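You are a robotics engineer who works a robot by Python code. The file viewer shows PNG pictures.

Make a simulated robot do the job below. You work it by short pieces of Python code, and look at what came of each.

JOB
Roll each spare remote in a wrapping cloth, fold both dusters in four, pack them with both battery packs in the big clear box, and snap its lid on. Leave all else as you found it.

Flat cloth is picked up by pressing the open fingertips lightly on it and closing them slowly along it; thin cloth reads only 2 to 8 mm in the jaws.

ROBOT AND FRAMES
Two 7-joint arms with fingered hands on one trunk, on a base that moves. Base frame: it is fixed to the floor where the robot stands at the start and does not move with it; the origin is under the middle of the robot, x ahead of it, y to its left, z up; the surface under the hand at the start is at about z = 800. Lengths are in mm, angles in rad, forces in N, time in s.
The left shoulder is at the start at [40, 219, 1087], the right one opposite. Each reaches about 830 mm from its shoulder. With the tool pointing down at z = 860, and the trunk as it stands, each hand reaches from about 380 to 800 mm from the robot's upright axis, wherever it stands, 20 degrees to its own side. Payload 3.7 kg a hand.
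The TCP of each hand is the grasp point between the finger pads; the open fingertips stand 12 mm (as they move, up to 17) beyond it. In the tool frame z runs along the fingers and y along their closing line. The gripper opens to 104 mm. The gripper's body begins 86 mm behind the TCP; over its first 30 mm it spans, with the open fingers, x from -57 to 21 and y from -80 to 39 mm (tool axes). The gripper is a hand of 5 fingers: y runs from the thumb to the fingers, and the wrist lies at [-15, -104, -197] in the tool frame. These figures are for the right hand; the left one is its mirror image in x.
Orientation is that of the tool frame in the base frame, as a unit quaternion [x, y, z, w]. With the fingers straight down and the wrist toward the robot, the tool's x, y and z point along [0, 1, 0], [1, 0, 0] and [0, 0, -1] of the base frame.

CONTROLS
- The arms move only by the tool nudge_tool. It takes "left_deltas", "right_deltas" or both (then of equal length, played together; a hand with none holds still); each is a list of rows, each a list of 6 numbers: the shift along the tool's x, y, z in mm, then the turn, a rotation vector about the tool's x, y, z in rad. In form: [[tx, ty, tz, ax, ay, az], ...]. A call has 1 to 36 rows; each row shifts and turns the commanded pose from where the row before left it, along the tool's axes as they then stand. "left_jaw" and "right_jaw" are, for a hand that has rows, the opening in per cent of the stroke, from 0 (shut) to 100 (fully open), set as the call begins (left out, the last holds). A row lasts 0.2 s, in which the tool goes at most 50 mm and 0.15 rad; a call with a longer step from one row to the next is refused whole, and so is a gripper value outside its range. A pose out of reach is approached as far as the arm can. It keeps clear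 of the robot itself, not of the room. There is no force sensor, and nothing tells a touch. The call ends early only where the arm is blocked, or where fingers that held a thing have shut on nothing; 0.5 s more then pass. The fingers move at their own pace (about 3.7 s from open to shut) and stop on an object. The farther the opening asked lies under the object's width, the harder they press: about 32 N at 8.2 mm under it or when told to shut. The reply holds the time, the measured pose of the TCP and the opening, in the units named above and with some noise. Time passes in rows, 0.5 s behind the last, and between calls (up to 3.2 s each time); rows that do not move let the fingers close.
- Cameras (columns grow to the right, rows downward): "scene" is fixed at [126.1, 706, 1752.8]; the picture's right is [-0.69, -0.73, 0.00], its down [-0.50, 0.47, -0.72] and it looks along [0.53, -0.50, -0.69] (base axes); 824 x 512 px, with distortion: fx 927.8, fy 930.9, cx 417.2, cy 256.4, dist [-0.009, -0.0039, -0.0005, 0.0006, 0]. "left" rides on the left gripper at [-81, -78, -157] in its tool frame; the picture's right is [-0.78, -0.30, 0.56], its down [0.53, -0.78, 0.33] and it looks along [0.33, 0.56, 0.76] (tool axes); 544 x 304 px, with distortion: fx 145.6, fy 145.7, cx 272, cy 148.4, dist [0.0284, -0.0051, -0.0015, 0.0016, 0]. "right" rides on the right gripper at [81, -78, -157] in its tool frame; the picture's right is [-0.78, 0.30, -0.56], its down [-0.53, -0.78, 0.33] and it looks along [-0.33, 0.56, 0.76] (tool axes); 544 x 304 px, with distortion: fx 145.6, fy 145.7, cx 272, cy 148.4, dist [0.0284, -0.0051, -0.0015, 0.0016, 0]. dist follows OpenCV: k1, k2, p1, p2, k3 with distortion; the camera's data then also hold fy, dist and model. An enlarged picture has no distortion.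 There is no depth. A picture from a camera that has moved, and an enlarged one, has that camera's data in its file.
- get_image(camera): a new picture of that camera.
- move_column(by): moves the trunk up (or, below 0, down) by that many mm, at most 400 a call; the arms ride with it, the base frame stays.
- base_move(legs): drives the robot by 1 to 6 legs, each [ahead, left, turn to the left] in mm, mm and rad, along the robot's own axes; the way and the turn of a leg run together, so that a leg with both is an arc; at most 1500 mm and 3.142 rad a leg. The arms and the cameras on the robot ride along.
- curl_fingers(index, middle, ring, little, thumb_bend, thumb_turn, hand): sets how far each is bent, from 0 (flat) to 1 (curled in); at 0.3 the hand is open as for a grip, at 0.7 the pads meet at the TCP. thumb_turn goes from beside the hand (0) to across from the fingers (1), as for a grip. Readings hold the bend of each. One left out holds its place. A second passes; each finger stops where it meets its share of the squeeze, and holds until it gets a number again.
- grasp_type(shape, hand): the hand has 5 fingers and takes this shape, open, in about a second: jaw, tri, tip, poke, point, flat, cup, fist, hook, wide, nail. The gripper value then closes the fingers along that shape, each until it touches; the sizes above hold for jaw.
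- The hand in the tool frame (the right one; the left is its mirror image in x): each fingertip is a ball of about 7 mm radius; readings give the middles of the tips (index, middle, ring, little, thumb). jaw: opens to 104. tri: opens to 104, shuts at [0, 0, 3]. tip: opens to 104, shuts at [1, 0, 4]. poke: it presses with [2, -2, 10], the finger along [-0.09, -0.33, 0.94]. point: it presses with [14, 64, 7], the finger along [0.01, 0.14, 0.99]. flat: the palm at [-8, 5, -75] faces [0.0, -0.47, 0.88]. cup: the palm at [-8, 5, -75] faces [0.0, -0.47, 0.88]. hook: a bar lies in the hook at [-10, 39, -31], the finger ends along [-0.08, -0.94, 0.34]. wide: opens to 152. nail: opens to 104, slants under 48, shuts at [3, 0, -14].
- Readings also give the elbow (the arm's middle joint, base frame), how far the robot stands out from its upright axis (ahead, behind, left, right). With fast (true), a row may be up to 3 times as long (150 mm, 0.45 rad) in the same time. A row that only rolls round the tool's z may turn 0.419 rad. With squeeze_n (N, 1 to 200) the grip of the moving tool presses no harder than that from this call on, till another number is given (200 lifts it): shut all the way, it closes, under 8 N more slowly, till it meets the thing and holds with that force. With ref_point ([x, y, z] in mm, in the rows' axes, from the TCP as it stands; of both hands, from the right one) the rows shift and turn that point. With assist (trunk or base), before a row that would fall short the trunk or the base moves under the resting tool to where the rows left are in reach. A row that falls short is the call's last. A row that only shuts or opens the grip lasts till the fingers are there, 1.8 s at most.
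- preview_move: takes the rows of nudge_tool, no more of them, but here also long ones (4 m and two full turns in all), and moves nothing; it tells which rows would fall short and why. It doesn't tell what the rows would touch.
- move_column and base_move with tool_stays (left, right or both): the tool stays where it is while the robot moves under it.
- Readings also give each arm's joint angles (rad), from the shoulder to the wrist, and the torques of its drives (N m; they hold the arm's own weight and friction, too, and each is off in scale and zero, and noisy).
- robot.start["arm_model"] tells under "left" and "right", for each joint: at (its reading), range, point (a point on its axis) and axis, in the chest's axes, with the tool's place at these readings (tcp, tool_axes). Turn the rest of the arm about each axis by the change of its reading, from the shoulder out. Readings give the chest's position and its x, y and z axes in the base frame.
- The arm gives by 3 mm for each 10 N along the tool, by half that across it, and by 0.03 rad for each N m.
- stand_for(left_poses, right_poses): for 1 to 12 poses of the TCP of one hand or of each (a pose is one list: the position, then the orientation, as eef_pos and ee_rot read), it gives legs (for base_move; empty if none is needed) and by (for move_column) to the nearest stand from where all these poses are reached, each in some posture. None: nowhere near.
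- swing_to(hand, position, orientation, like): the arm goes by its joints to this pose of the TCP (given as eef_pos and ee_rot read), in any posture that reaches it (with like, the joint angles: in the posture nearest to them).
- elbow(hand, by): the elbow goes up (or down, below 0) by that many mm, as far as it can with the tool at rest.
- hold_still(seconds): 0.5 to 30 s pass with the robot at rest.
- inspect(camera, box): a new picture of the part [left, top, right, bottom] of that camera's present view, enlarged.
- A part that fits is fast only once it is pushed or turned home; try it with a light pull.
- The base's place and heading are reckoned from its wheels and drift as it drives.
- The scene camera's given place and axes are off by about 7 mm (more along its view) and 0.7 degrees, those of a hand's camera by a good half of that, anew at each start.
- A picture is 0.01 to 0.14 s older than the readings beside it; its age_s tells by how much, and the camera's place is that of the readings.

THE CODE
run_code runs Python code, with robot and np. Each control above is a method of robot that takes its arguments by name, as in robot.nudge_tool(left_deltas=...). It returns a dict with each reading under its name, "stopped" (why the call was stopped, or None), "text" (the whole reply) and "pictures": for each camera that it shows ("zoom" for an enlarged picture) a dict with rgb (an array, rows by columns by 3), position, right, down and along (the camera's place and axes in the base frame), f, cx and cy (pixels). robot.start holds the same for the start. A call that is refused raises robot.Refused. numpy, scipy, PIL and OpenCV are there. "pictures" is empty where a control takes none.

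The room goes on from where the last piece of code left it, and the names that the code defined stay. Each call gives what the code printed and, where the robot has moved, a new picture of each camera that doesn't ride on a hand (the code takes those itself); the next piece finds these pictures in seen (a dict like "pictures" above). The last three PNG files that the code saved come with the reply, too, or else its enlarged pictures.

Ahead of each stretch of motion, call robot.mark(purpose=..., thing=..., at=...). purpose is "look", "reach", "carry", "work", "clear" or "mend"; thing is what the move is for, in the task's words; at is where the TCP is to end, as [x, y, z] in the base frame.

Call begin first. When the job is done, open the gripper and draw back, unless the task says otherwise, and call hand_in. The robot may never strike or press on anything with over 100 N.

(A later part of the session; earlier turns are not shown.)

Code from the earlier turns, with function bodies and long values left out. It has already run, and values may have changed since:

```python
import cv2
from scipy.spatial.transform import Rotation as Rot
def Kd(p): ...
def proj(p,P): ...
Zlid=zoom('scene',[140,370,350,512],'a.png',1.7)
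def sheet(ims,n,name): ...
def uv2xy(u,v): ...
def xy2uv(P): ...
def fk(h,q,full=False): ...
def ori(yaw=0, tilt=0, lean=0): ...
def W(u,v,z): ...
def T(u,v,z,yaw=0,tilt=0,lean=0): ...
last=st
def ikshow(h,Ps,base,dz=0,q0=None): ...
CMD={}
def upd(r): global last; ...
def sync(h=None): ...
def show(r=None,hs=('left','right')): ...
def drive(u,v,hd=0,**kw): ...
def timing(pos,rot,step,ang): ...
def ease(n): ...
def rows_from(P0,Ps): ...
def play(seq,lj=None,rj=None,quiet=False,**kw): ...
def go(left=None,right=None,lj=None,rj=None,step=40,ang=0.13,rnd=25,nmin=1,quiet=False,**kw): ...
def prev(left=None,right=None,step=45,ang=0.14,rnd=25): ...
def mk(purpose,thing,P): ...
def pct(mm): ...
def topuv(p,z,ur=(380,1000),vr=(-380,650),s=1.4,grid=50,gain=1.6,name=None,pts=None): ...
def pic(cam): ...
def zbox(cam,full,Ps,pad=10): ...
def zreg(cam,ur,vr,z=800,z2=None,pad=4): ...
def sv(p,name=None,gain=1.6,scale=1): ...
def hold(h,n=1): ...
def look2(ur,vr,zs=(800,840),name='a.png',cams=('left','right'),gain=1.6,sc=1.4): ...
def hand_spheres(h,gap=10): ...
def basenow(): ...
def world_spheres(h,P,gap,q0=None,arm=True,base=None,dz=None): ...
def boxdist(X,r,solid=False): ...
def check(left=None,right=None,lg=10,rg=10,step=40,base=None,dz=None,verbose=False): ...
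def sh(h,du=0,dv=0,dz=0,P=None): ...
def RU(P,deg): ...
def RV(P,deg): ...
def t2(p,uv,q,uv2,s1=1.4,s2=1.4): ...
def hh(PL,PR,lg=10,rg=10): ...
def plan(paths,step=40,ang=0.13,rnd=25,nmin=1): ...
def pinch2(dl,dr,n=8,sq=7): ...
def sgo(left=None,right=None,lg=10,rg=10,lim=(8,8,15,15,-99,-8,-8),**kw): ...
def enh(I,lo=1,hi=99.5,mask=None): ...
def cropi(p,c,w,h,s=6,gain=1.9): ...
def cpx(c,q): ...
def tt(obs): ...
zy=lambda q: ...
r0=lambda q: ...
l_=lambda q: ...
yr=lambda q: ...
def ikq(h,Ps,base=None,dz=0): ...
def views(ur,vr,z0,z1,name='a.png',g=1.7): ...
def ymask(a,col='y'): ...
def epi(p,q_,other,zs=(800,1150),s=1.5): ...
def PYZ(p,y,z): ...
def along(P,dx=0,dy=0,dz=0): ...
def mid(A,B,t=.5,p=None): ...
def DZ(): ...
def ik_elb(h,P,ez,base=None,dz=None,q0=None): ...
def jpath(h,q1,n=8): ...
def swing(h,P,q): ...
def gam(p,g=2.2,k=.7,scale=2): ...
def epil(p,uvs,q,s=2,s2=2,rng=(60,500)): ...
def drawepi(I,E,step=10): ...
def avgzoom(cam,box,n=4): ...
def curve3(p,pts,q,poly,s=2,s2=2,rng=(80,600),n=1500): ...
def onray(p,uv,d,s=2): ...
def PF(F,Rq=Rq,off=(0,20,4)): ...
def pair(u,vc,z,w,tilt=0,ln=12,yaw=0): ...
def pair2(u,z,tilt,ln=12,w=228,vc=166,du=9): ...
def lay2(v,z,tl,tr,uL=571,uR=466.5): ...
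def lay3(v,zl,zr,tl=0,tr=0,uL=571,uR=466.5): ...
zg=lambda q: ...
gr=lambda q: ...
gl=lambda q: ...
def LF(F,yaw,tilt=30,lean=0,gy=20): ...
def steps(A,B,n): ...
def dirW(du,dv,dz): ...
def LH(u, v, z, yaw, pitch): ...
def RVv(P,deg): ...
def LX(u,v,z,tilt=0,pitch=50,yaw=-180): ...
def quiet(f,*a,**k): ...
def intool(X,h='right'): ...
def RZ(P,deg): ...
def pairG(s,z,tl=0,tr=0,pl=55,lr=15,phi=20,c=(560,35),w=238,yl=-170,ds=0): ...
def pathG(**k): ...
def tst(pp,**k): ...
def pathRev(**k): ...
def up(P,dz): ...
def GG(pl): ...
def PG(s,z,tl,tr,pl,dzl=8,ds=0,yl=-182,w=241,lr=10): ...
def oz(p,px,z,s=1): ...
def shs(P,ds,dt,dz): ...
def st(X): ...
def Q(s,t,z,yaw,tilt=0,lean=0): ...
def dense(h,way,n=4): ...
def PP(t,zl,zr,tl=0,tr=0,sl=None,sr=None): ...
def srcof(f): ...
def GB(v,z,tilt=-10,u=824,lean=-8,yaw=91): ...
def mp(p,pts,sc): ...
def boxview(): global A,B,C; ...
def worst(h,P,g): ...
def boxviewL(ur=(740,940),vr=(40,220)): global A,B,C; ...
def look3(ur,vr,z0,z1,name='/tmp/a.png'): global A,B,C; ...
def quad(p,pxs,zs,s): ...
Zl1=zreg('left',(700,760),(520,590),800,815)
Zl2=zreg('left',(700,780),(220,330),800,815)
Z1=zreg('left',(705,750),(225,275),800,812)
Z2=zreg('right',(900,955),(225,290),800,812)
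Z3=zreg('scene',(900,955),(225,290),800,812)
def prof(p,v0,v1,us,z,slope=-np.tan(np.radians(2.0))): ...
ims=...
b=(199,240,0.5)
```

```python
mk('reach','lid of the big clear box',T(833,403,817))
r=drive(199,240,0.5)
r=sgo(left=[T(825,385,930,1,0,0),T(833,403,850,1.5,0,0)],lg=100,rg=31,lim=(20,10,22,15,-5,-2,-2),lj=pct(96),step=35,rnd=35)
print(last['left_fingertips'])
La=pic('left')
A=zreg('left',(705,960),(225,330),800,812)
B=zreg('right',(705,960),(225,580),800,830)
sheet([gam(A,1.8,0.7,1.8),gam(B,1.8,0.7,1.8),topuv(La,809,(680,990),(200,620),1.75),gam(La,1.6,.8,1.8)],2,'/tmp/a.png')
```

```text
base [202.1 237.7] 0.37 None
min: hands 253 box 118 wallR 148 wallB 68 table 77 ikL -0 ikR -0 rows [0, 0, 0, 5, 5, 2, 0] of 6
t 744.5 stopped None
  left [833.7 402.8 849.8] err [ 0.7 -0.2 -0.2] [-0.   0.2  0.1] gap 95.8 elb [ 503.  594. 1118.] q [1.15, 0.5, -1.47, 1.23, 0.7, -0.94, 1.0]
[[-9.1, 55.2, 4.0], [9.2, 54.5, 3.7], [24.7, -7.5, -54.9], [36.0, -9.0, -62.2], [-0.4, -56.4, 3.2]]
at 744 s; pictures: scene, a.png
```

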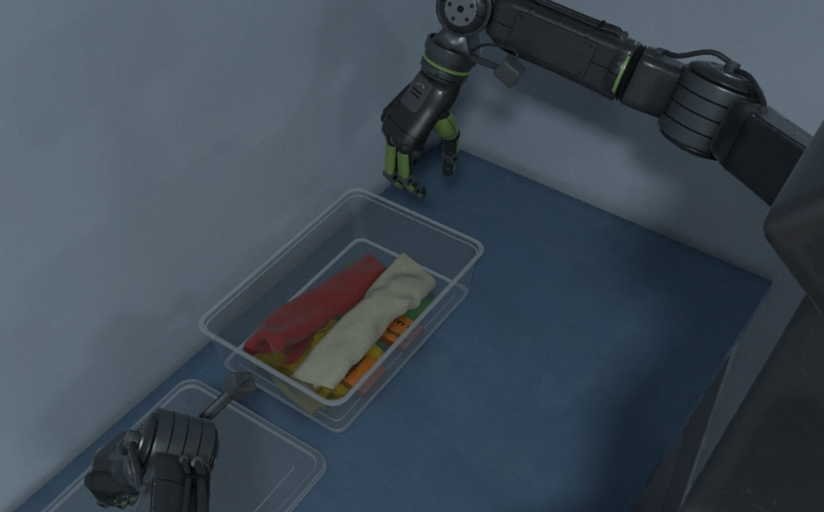

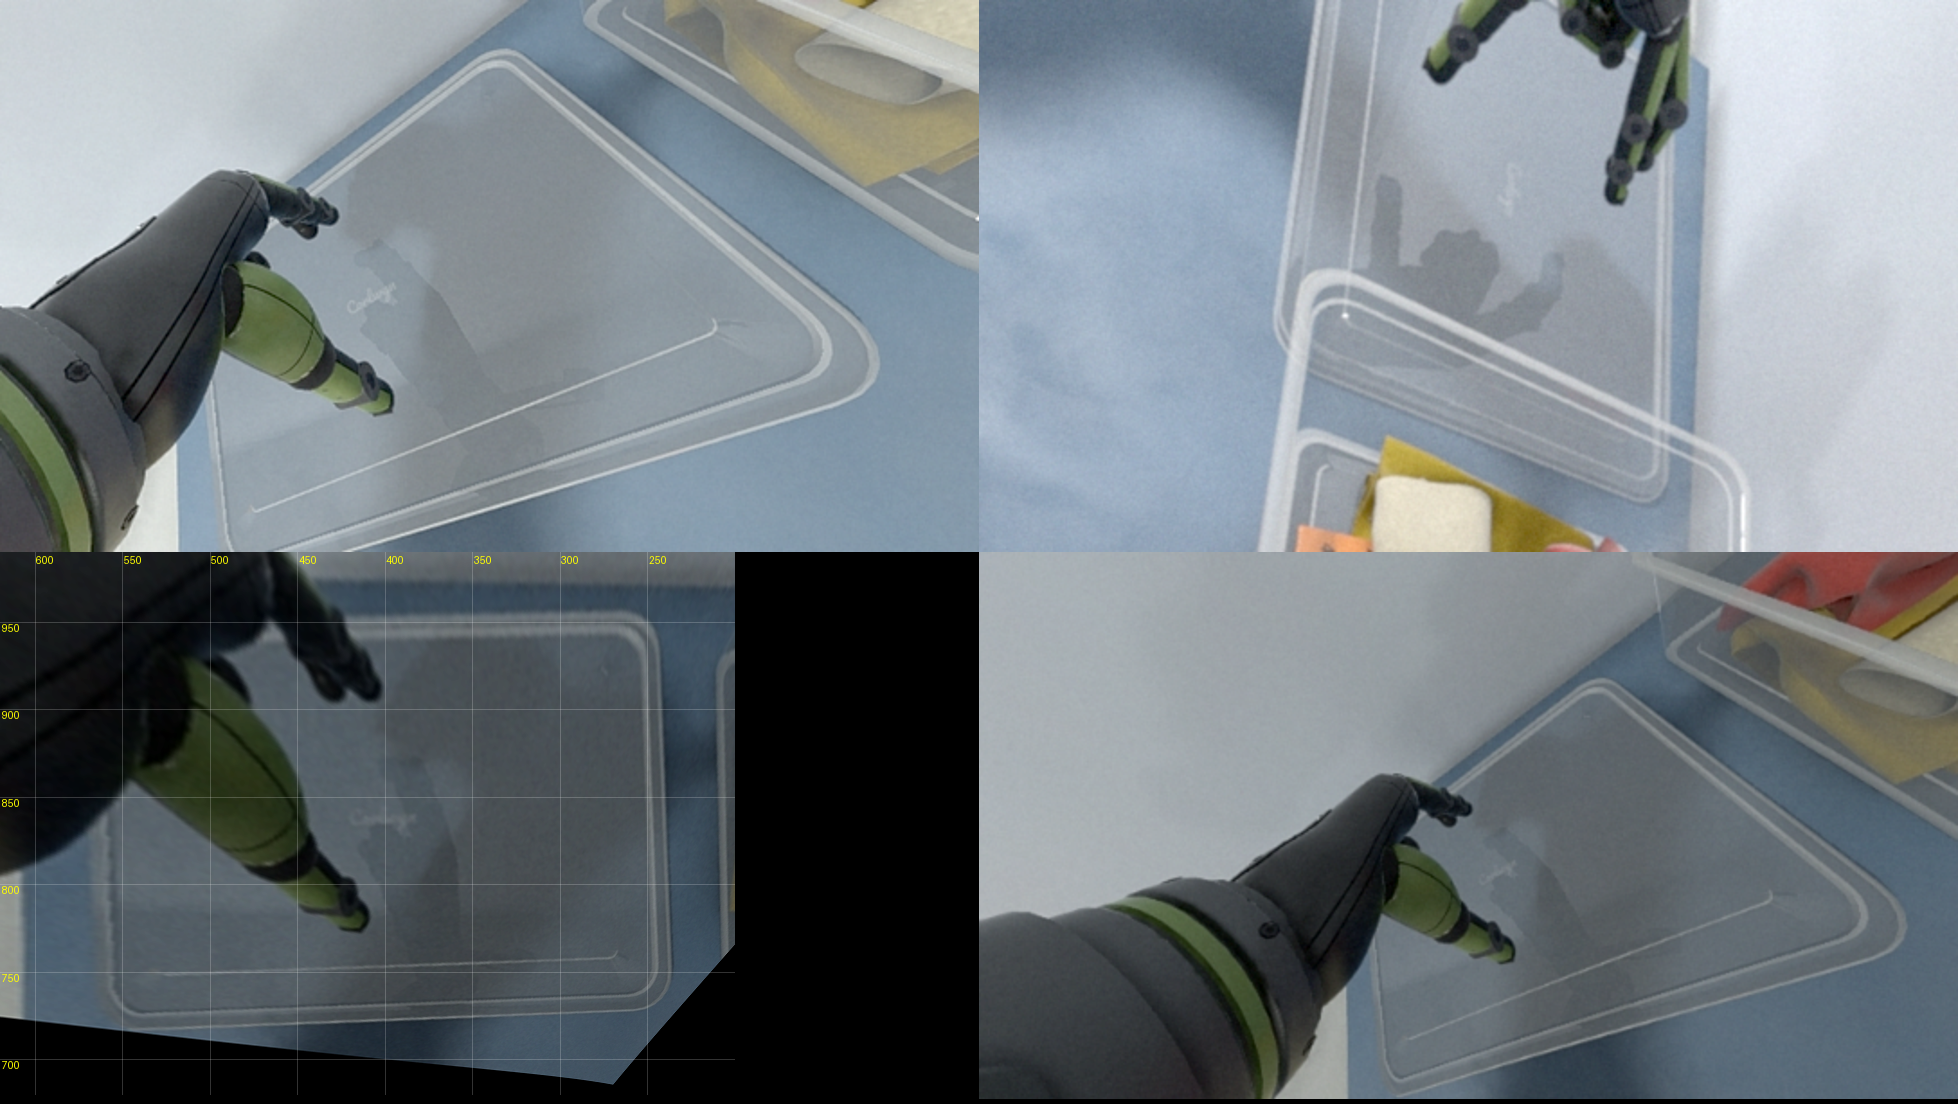

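```python
def rd(h):
    e=xy2uv(np.array(last[h+'_eef_pos']))-xy2uv(CMD[h][0]); t=np.array(last[h+'_fingertips'])
    print(h,'cmd',xy2uv(CMD[h][0]).round(1),'err',e.round(1),'tau',last[h+'_joint torques'],'tips',t[[0,1,4]].tolist())
r=go(left=[T(837,402,822,1.5,0,0)],step=14,quiet=True); rd('left')
tau0=np.array(last['left_joint torques'])
for z in (819,816.5,814.5):
    r=play({'left':[T(837,402,z,1.5,0,0)]},quiet=True); rd('left')
    if abs(np.array(last['left_joint torques'])[0]-tau0[0])>3.0: break
A=zreg('left',(770,900),(380,430),800,830)
B=zreg('right',(770,900),(380,430),800,830)
sheet([gam(A,1.8,0.7,1.8),gam(B,1.8,0.7,1.8)],2,'/tmp/a.png')
```

```text
left cmd [837. 402. 822.] err [-0.3 -1.4 -0.8] tau [15.46, 1.06, 6.0, 1.24, -0.47, 0.28, 0.04] tips [[-9.1, 55.2, 4.0], [9.2, 54.5, 3.7], [-0.4, -56.4, 3.2]]
left cmd [837. 402. 819.] err [ 0.8 -1.   1.2] tau [14.28, 0.09, 5.59, 0.73, -0.32, 0.23, 0.05] tips [[-9.1, 55.2, 4.0], [9.2, 54.5, 3.7], [-0.4, -56.4, 3.2]]
left cmd [837.  402.  816.5] err [ 0.8 -1.2  2.8] tau [12.68, 0.27, 4.81, -0.05, -0.07, -0.01, 0.06] tips [[-9.1, 55.2, 4.0], [9.0, 54.7, 2.7], [-0.4, -56.4, 3.2]]
left cmd [837.  402.  814.5] err [ 1.4 -0.9  4.5] tau [11.39, 0.56, 3.74, 0.35, 0.14, -0.06, -0.03] tips [[-9.1, 55.2, 4.0], [8.4, 54.3, 4.2], [-0.4, -56.4, 3.2]]
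at 747 s; pictures: scene, a.png
```

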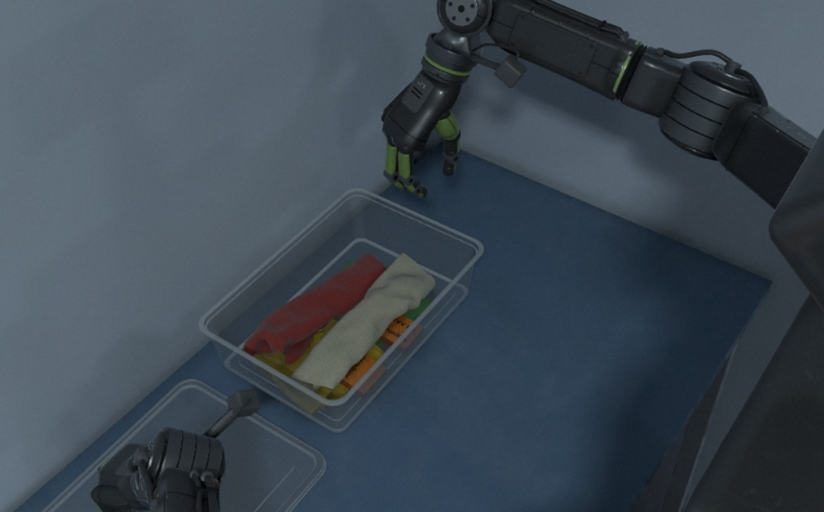

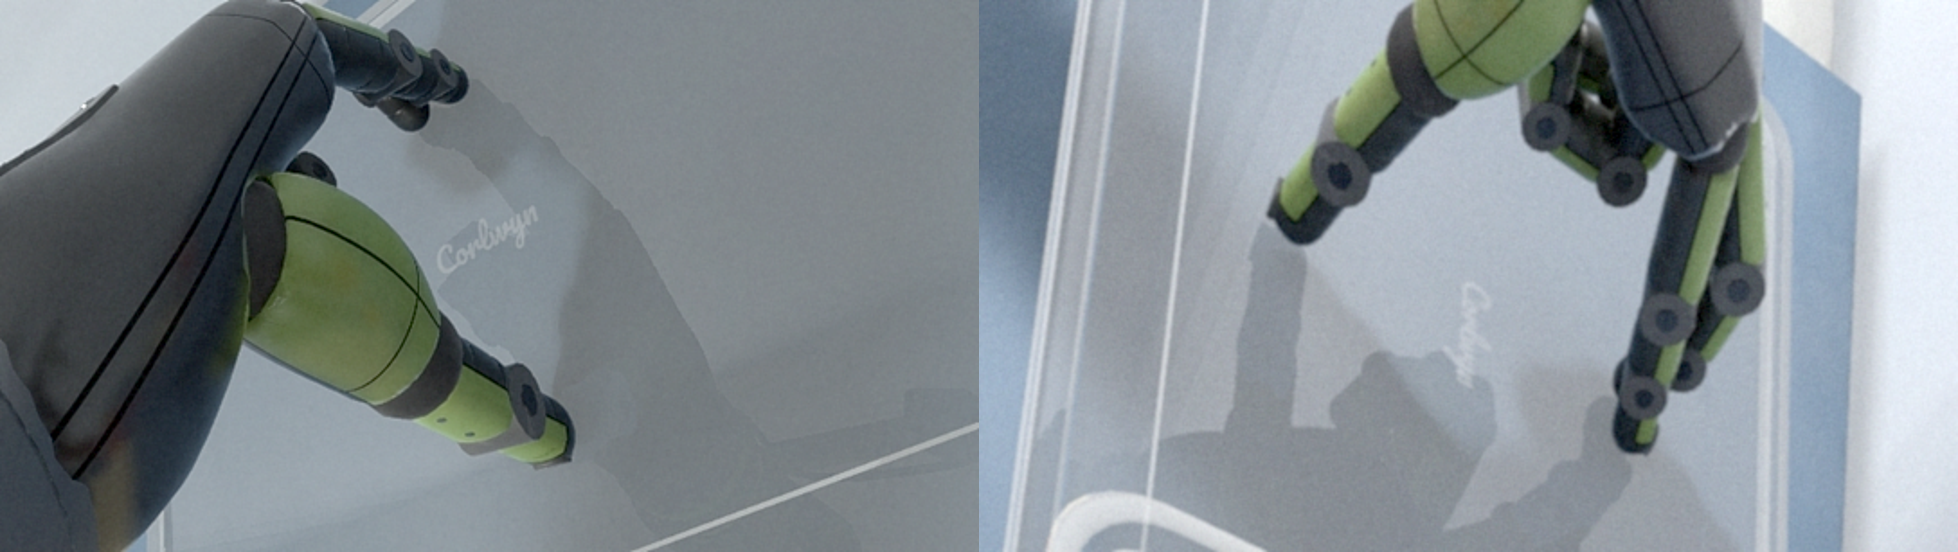

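```python
mk('work','lid of the big clear box: slide it clear of the box',T(590,310,815))
r=go(left=[T(760,404,815,1.5,0,0)],step=18,quiet=True); rd('left')
La=pic('left')
sheet([topuv(La,809,(600,990),(200,620),1.6),gam(La,1.6,.8,1.8)],2,'/tmp/a.png')
```

```text
left cmd [760. 404. 815.] err [ 2.4 -0.9  3.5] tau [9.75, 2.25, 4.5, 1.67, 0.09, -0.32, 0.01] tips [[-8.2, 50.6, 5.1], [8.3, 57.7, 4.7], [0.3, -50.2, 4.6]]
at 749 s; pictures: scene, a.png
```

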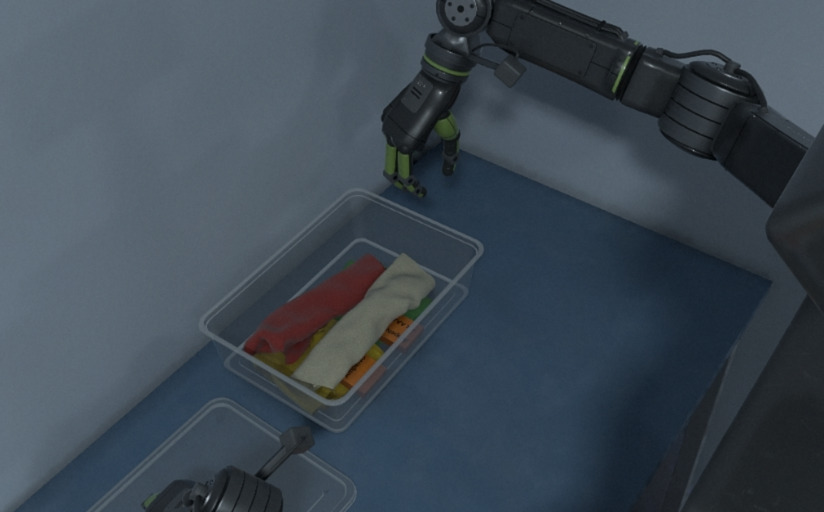

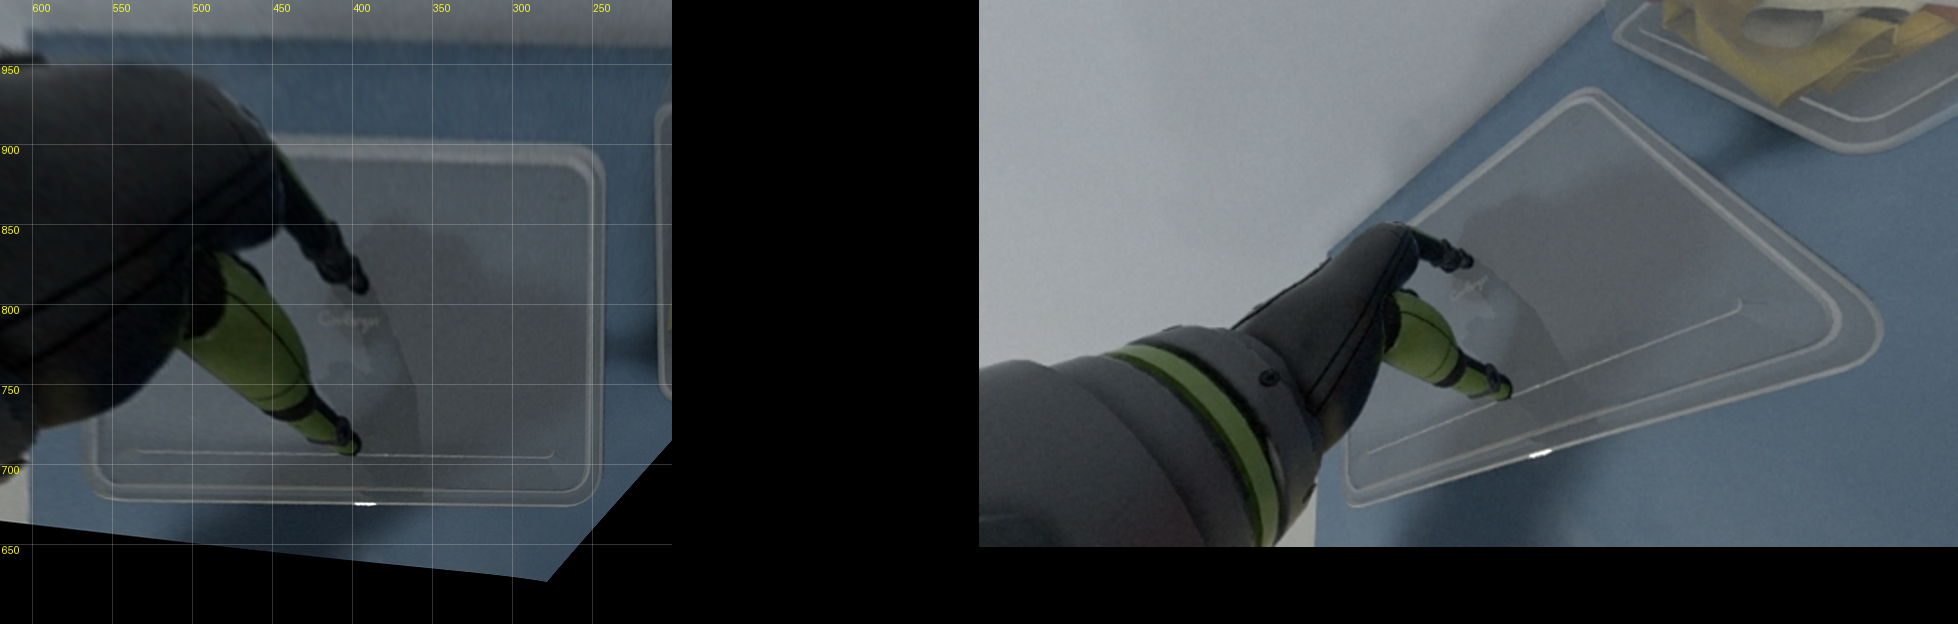

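```python
r=go(left=[T(757,404,811,1.5,0,0),T(700,404,811,1.5,0,0)],step=14,rnd=4,quiet=True); rd('left')
La=pic('left')
sheet([topuv(La,809,(560,950),(200,620),1.6),gam(La,1.6,.8,1.8)],2,'/tmp/a.png')
```

```text
left cmd [700. 404. 811.] err [ 3.5 -0.9  5.5] tau [6.58, 2.58, 2.72, 1.3, 0.9, -0.52, -0.04] tips [[-8.0, 54.5, 4.9], [9.9, 58.7, 3.7], [1.0, -51.5, 4.5]]
at 751 s; pictures: scene, a.png
```

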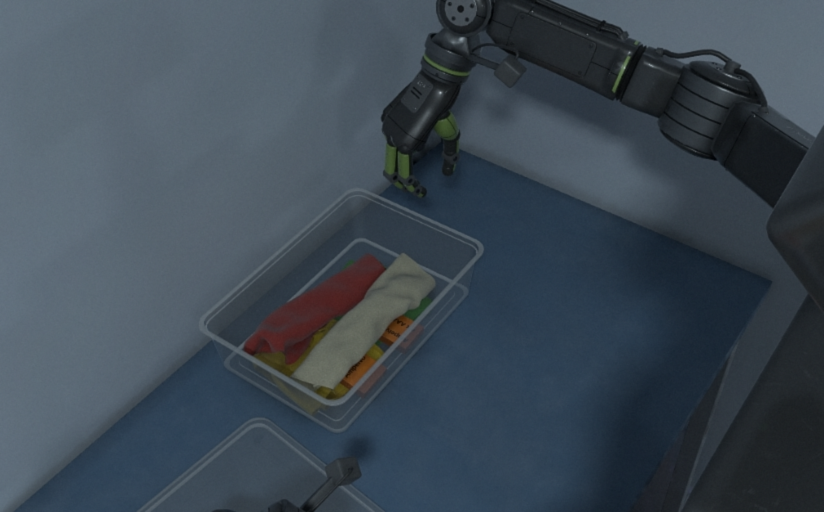

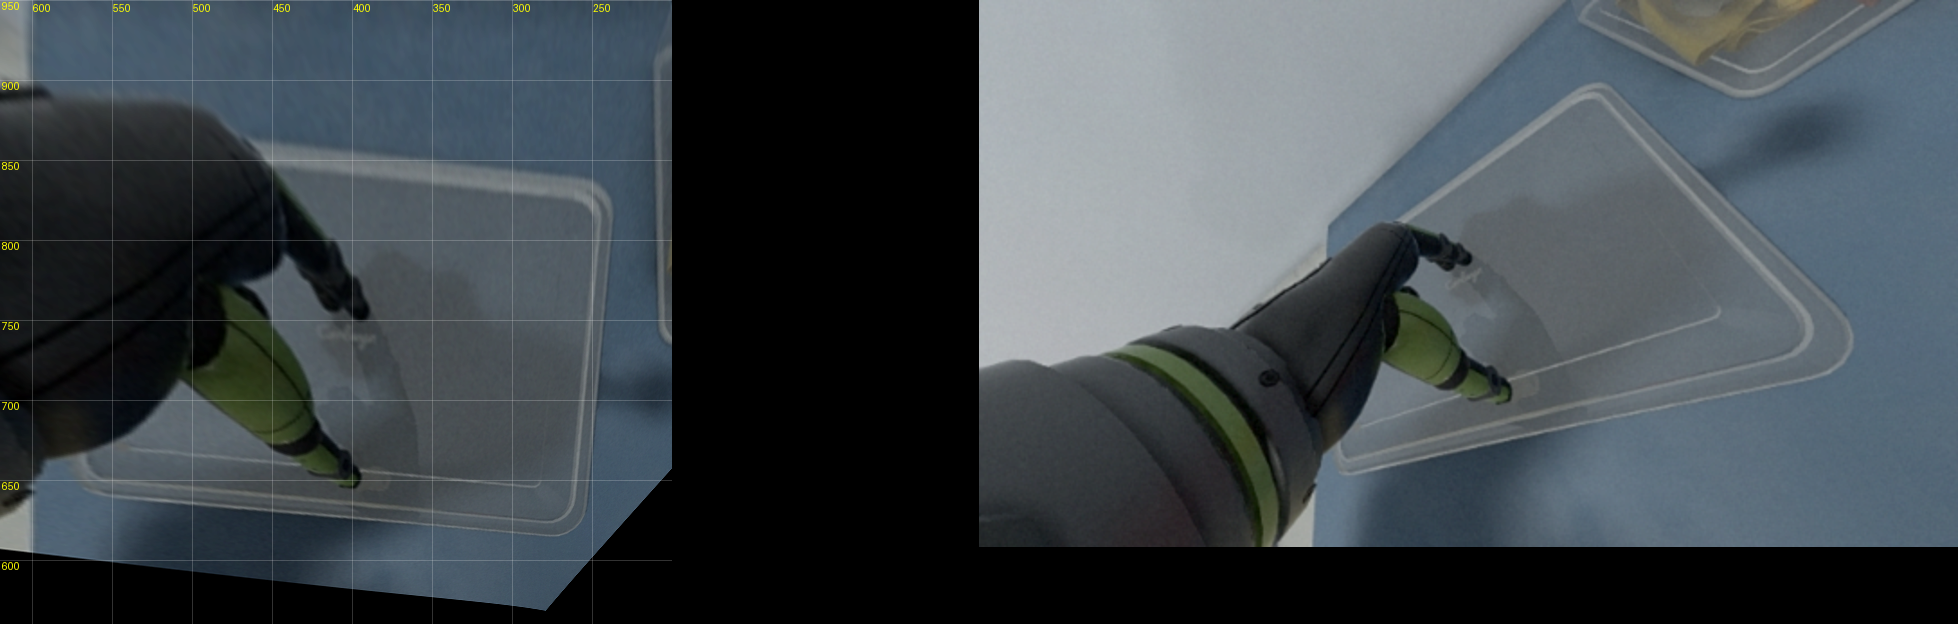

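```python
r=go(left=[T(620,404,810,8,0,0)],step=14,quiet=True); rd('left')
La=pic('left')
sheet([topuv(La,809,(480,870),(200,620),1.6),gam(La,1.6,.8,1.8)],2,'/tmp/a.png')
```

```text
left cmd [620. 404. 810.] err [ 4.6 -1.4  6.6] tau [3.77, 3.14, 1.15, 1.76, 1.46, -0.41, -0.13] tips [[-9.2, 54.5, 6.0], [8.4, 58.3, 2.4], [2.0, -49.6, 4.2]]
at 753 s; pictures: scene, a.png
```

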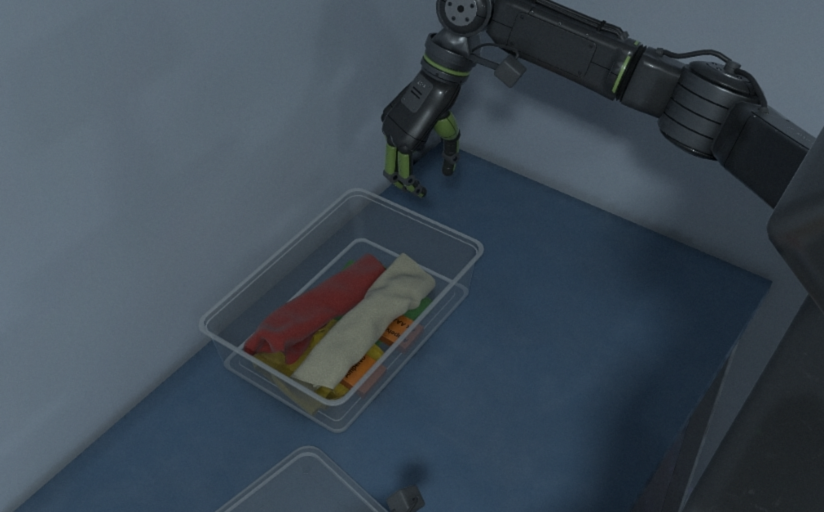

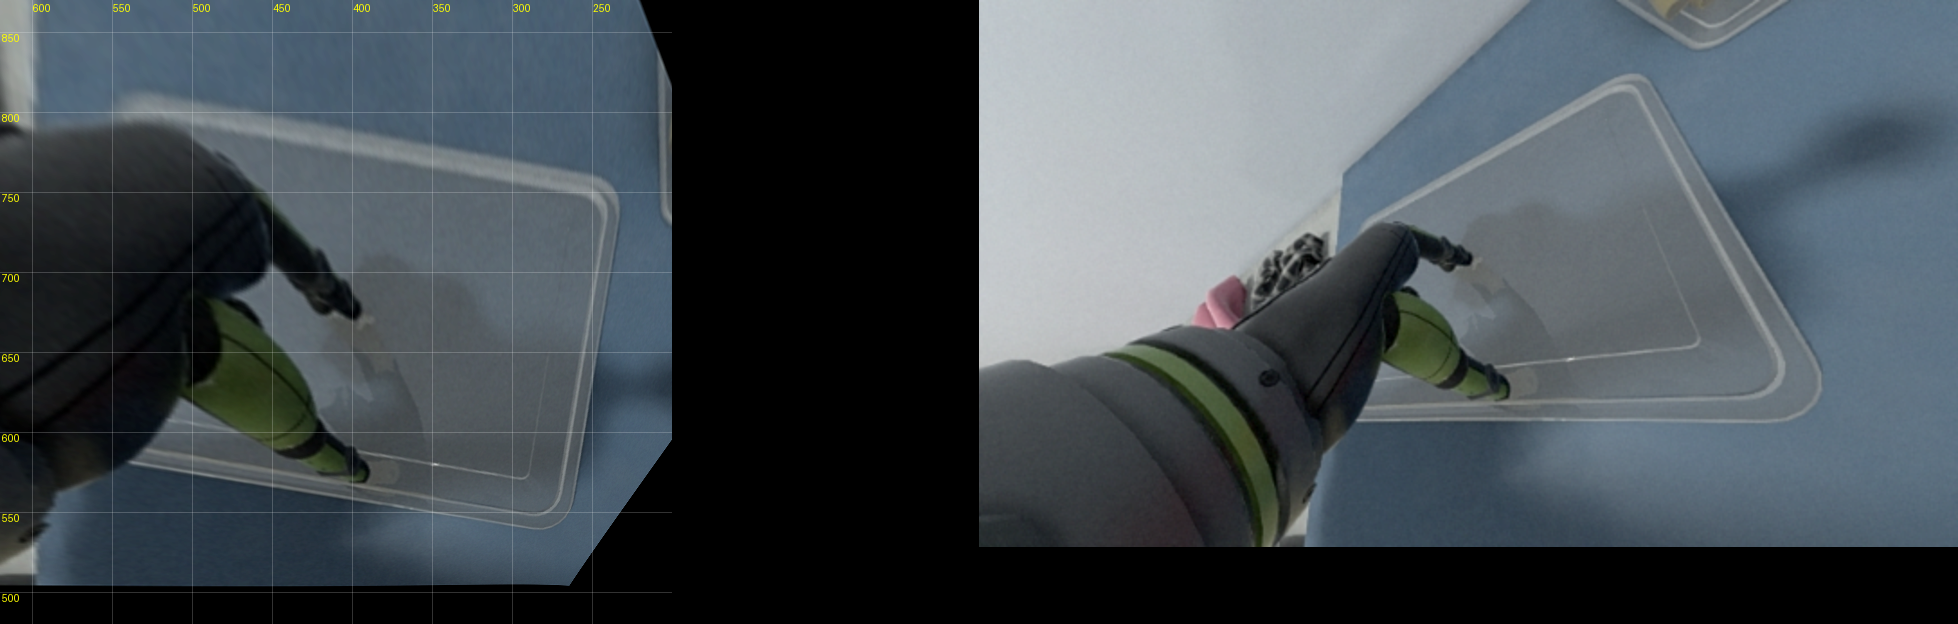

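```python
r=go(left=[T(578,398,810,8,0,0)],step=14,quiet=True); rd('left')
La=pic('left')
sheet([topuv(La,809,(440,830),(200,620),1.6),gam(La,1.6,.8,1.8)],2,'/tmp/a.png')
```

```text
left cmd [578. 398. 810.] err [ 3.5 -0.7  6.6] tau [3.24, 3.22, 0.72, 1.17, 1.63, -0.17, -0.2] tips [[-9.2, 54.5, 6.0], [8.4, 58.3, 2.4], [-0.4, -51.2, 4.4]]
at 754 s; pictures: scene, a.png
```

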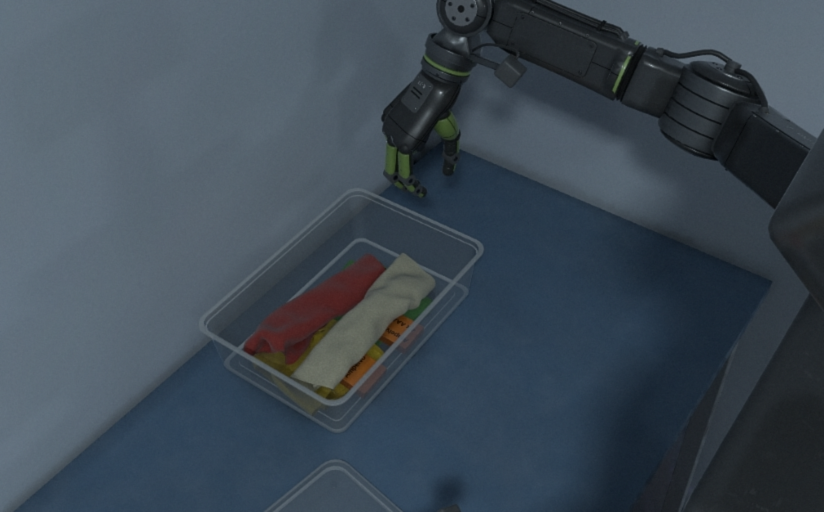

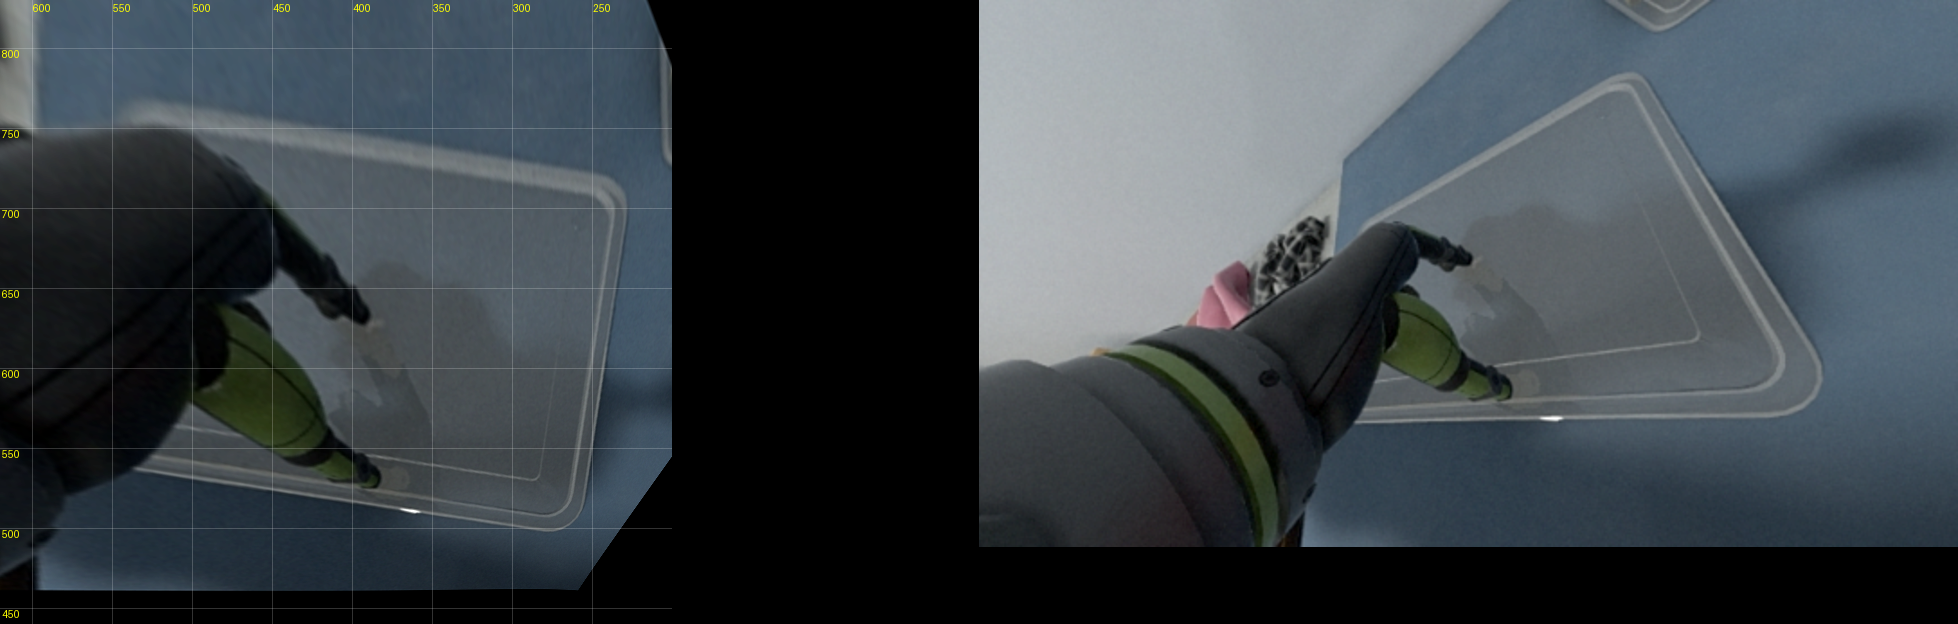

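```python
Q1=zreg('left',(490,730),(220,280),800,812)
Q2=zreg('left',(495,560),(260,540),800,812)
Q3=zreg('right',(490,760),(220,580),800,812)
sheet([topuv(Q1,805,(480,740),(210,330),3.6,grid=10,gain=2),topuv(La,805,(480,780),(440,620),3.1,grid=10,gain=2),topuv(Q2,805,(480,600),(240,560),2.6,grid=10,gain=2)],3,'/tmp/a.png')
topuv(Q3,805,(480,780),(200,600),2.4,grid=20,gain=1.6).save('/tmp/b.png')
```

```text
at 754 s; pictures: b.png
```

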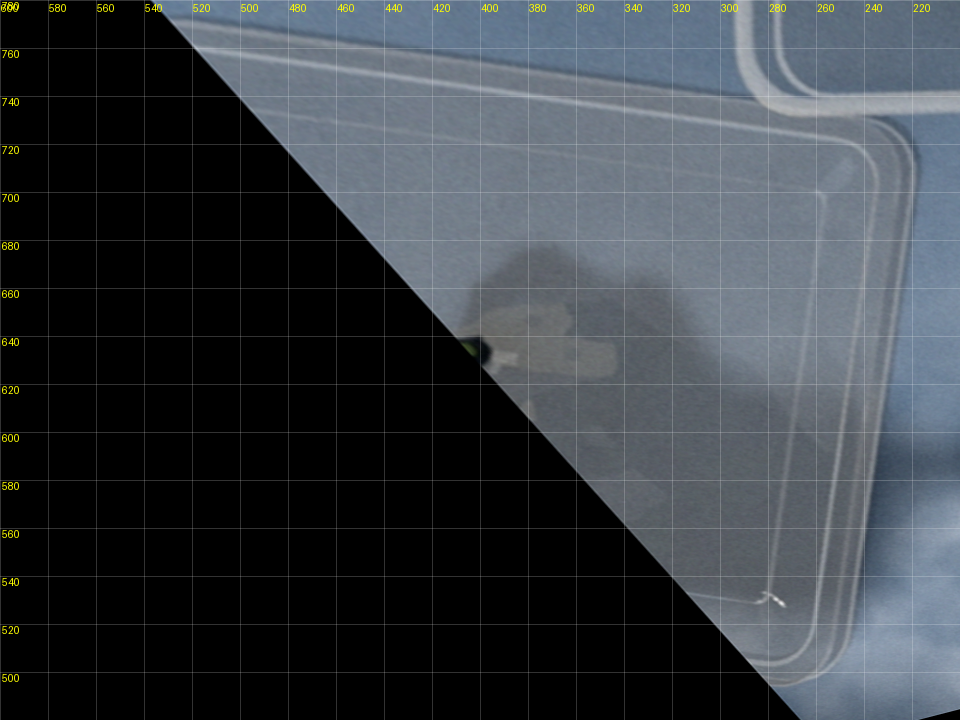

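View /tmp/a.png

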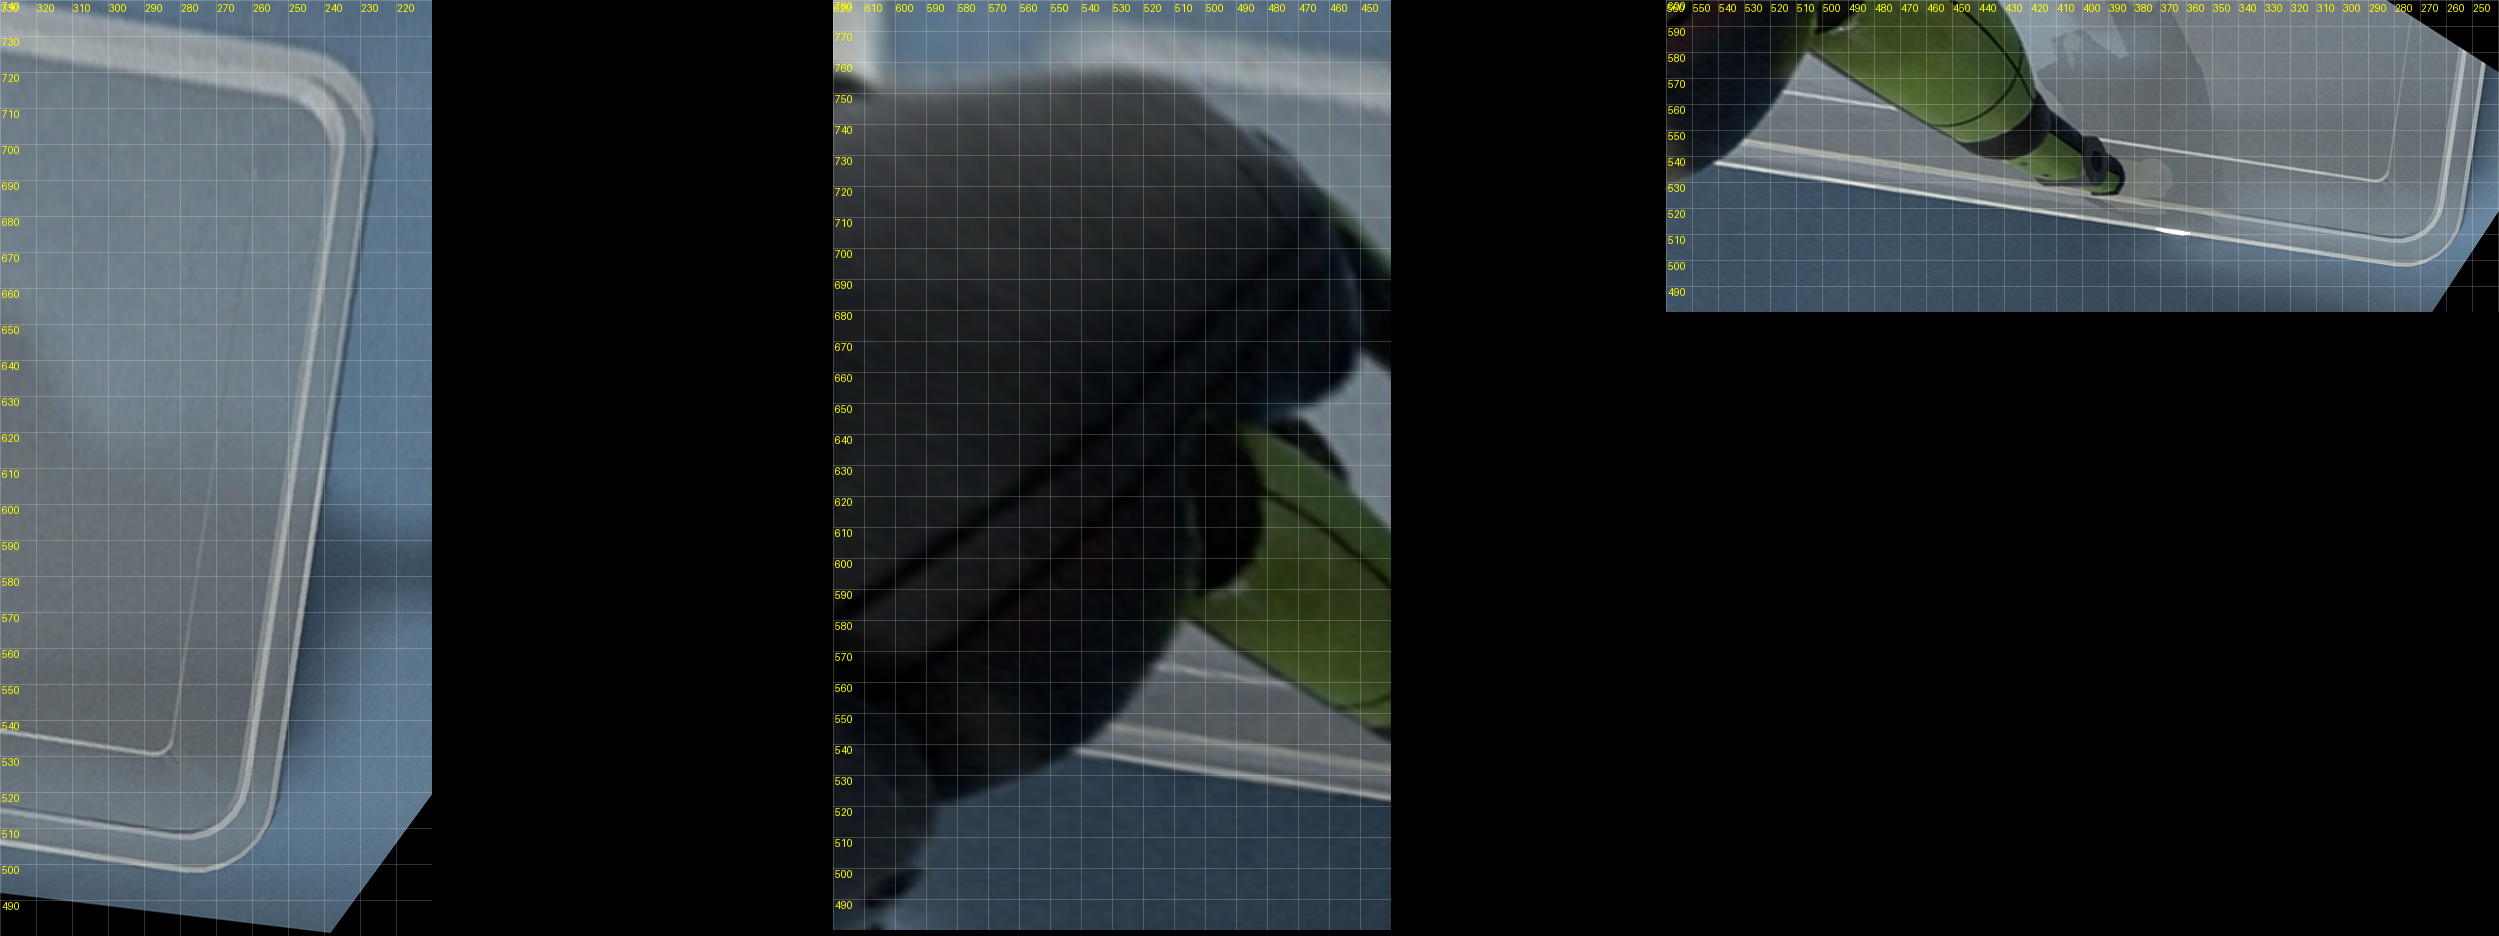

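```python
TIPS={'left':(np.array([-9,55.,4.0]),np.array([0,-56.,3.2])),'right':(np.array([8.5,55.,4.0]),np.array([0,-56.,3.2]))}
def endpose(h,M,th,roll=0,tilt=0):
    # M: (u,v,z) of the middle between index and thumb ball centres; th: heading of their line; roll: top of the hand leans outward
    I,Tb=TIPS[h]; y=(I-Tb)/np.linalg.norm(I-Tb); z=np.array([0,0,1.])-y*y[2]; z/=np.linalg.norm(z); x=np.cross(y,z)
    Rp=Rot.from_matrix(np.c_[x,y,z]); Rw=ori(th,tilt,-roll if h=='left' else roll)*Rp.inv()
    return (W(*M)-Rw.apply((I+Tb)/2),Rw)
def lidpose(h,C,th,half,roll=0,tilt=0):
    s=1 if h=='left' else -1; a=np.array([-np.sin(np.radians(th)),np.cos(np.radians(th))])
    return endpose(h,(C[0]+s*half*a[0],C[1]+s*half*a[1],C[2]),th,roll,tilt)
TH0=-8.4
for h in ('left','right'):
    print(h); ikq(h,[CMD[h],lidpose(h,(635,403,850),TH0,188),lidpose(h,(635,403,808),TH0,175),lidpose(h,(630,403,830),TH0,175,15),lidpose(h,(625,400,870),TH0,175,25),lidpose(h,(640,380,925),-7,175,25),lidpose(h,(740,200,925),-2,175,25),lidpose(h,(841,51,920),1.5,175,25),lidpose(h,(841,51,882),1.5,175,25)],dz=DZ())
Lp=[T(578,398,850,8),mid(T(578,398,850,8),lidpose('left',(635,403,870),TH0,188),.5),lidpose('left',(635,403,870),TH0,188),lidpose('left',(635,403,835),TH0,188)]
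Rp_=[T(770,-50,1005,60,-10,0),T(650,130,960,20,-3,0),lidpose('right',(635,403,900),TH0,188),lidpose('right',(635,403,835),TH0,188)]
res=check(left=Lp,right=Rp_,lg=96,rg=96)
```

```text
left
[578. 398. 810.] err 0.0 [0.79, 0.82, -1.57, 2.14, 0.15, -1.4, 1.64] elb [ 404.  676. 1072.] wr [ 472.  398. 1007.]
[663. 593. 854.] err 0.0 [1.01, 1.28, -1.53, 1.85, 0.7, -0.65, 0.93] elb [ 334.  755. 1176.] wr [ 559.  615. 1050.]
[661. 581. 812.] err 0.0 [0.91, 1.2, -1.53, 1.79, 0.55, -0.61, 1.05] elb [ 346.  746. 1154.] wr [ 557.  603. 1008.]
[656. 581. 832.] err 0.0 [0.98, 1.28, -1.57, 1.71, 1.14, -0.37, 0.65] elb [ 331.  756. 1174.] wr [ 559.  653. 1020.]
[651. 579. 871.] err 0.0 [0.93, 1.35, -1.45, 1.71, 1.72, -0.4, 0.19] elb [ 312.  762. 1184.] wr [ 559.  682. 1047.]
[662. 559. 926.] err 0.0 [1.03, 1.38, -1.4, 1.82, 1.54, -0.52, 0.46] elb [ 310.  765. 1197.] wr [ 567.  661. 1102.]
[746. 381. 926.] err 0.0 [1.05, 0.85, -1.3, 1.75, 0.88, -0.83, 1.2] elb [ 439.  682. 1128.] wr [ 643.  473. 1102.]
[836. 232. 921.] err 0.0 [1.16, 0.29, -1.34, 1.22, 0.78, -0.89, 1.28] elb [ 527.  531. 1115.] wr [ 727.  318. 1097.]
[836. 232. 883.] err 0.0 [1.11, 0.27, -1.36, 1.15, 0.74, -0.81, 1.28] elb [ 522.  523. 1099.] wr [ 727.  318. 1059.]
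right
[ 792.  -68. 1009.] err 0.0 [1.3, 0.68, -1.01, 0.97, 1.53, -1.52, -0.97] elb [ 496. -168. 1175.] wr [ 783. -130. 1224.]
[607. 213. 854.] err 0.0 [0.45, 0.22, -1.03, 1.96, -0.13, -1.79, 1.21] elb [390. -33. 955.] wr [ 500.  221. 1050.]
[609. 226. 812.] err 0.0 [0.41, 0.2, -1.08, 1.83, -0.17, -1.67, 1.27] elb [380. -26. 949.] wr [ 502.  234. 1008.]
[604. 225. 832.] err 0.0 [0.32, 0.32, -0.97, 2.0, -0.08, -1.48, 1.35] elb [353. -65. 946.] wr [ 490.  183. 1020.]
[599. 222. 871.] err 0.0 [0.28, 0.4, -0.88, 2.14, 0.01, -1.41, 1.38] elb [340. -90. 950.] wr [ 480.  149. 1047.]
[618. 201. 926.] err 0.0 [0.39, 0.43, -0.79, 2.22, 0.19, -1.53, 1.32] elb [ 371. -100.  967.] wr [ 501.  125. 1102.]
[734.  20. 926.] err 0.0 [0.46, 0.74, -0.43, 1.8, 0.81, -1.14, 0.77] elb [ 369. -189. 1026.] wr [ 624.  -66. 1102.]
[ 846. -129.  921.] err 0.0 [0.85, 0.63, -0.33, 0.89, 1.12, -1.11, -0.05] elb [ 455. -161. 1076.] wr [ 742. -222. 1097.]
[ 846. -129.  883.] err 0.0 [0.83, 0.59, -0.32, 0.79, 1.14, -1.04, -0.14] elb [ 457. -151. 1068.] wr [ 742. -222. 1059.]
min: hands 167 box 46 wallR 102 wallB 113 table 55 ikL -0 ikR -0 rows [13, 11, 3, 0, 0, 10, 2] of 14
at 754 s; pictures: none, as the robot has not moved
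```

```python
mk('reach','lid of the big clear box, by both ends',T(661,581,812))
r=sgo(left=Lp,right=Rp_,lg=96,rg=96,lim=(20,15,22,15,0,-2,-2),lj=pct(96),rj=pct(96),step=36,rnd=30)
rd('left'); rd('right')
A=zreg('left',(560,740),(540,610),800,840)
B=zreg('right',(520,700),(200,270),800,840)
La=pic('left'); Ra=pic('right')
sheet([gam(A,1.8,0.7,1.8),gam(B,1.8,0.7,1.8),topuv(La,806,(500,800),(400,640),1.8,grid=20),topuv(Ra,806,(470,770),(180,420),1.8,grid=20)],2,'/tmp/a.png')
```

```text
min: hands 167 box 46 wallR 102 wallB 113 table 55 ikL -0 ikR -0 rows [13, 11, 3, 0, 0, 10, 2] of 14
t 758.6 stopped None
  left [663.2 592.3 838.5] err [ 0.  -1.1 -0.1] [-0.2 -0.1  0.1] gap 96.6 elb [ 336.  754. 1170.] q [0.99, 1.26, -1.54, 1.83, 0.65, -0.64, 0.97]
  right [607.4 213.  839.5] err [0.3 0.2 0.9] [-0.1 -0.  -0.1] gap 95.5 elb [ 449.  -68. 1010.] q [0.73, 0.35, -1.37, 1.93, 0.13, -1.74, 1.56]
left cmd [663.2 593.4 838.6] err [ 0.  -1.1 -0.1] tau [8.9, 5.23, 6.67, 0.77, -0.26, 0.3, -0.04] tips [[-9.0, 53.5, 5.4], [9.5, 54.9, 5.0], [0.1, -56.0, 2.8]]
right cmd [607.1 212.8 838.6] err [0.3 0.2 0.9] tau [11.46, -1.86, 4.65, 4.36, -0.65, -0.1, -0.08] tips [[9.1, 53.1, 5.4], [-9.2, 54.6, 4.3], [-0.3, -56.4, 3.1]]
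at 759 s; pictures: scene, a.png
```

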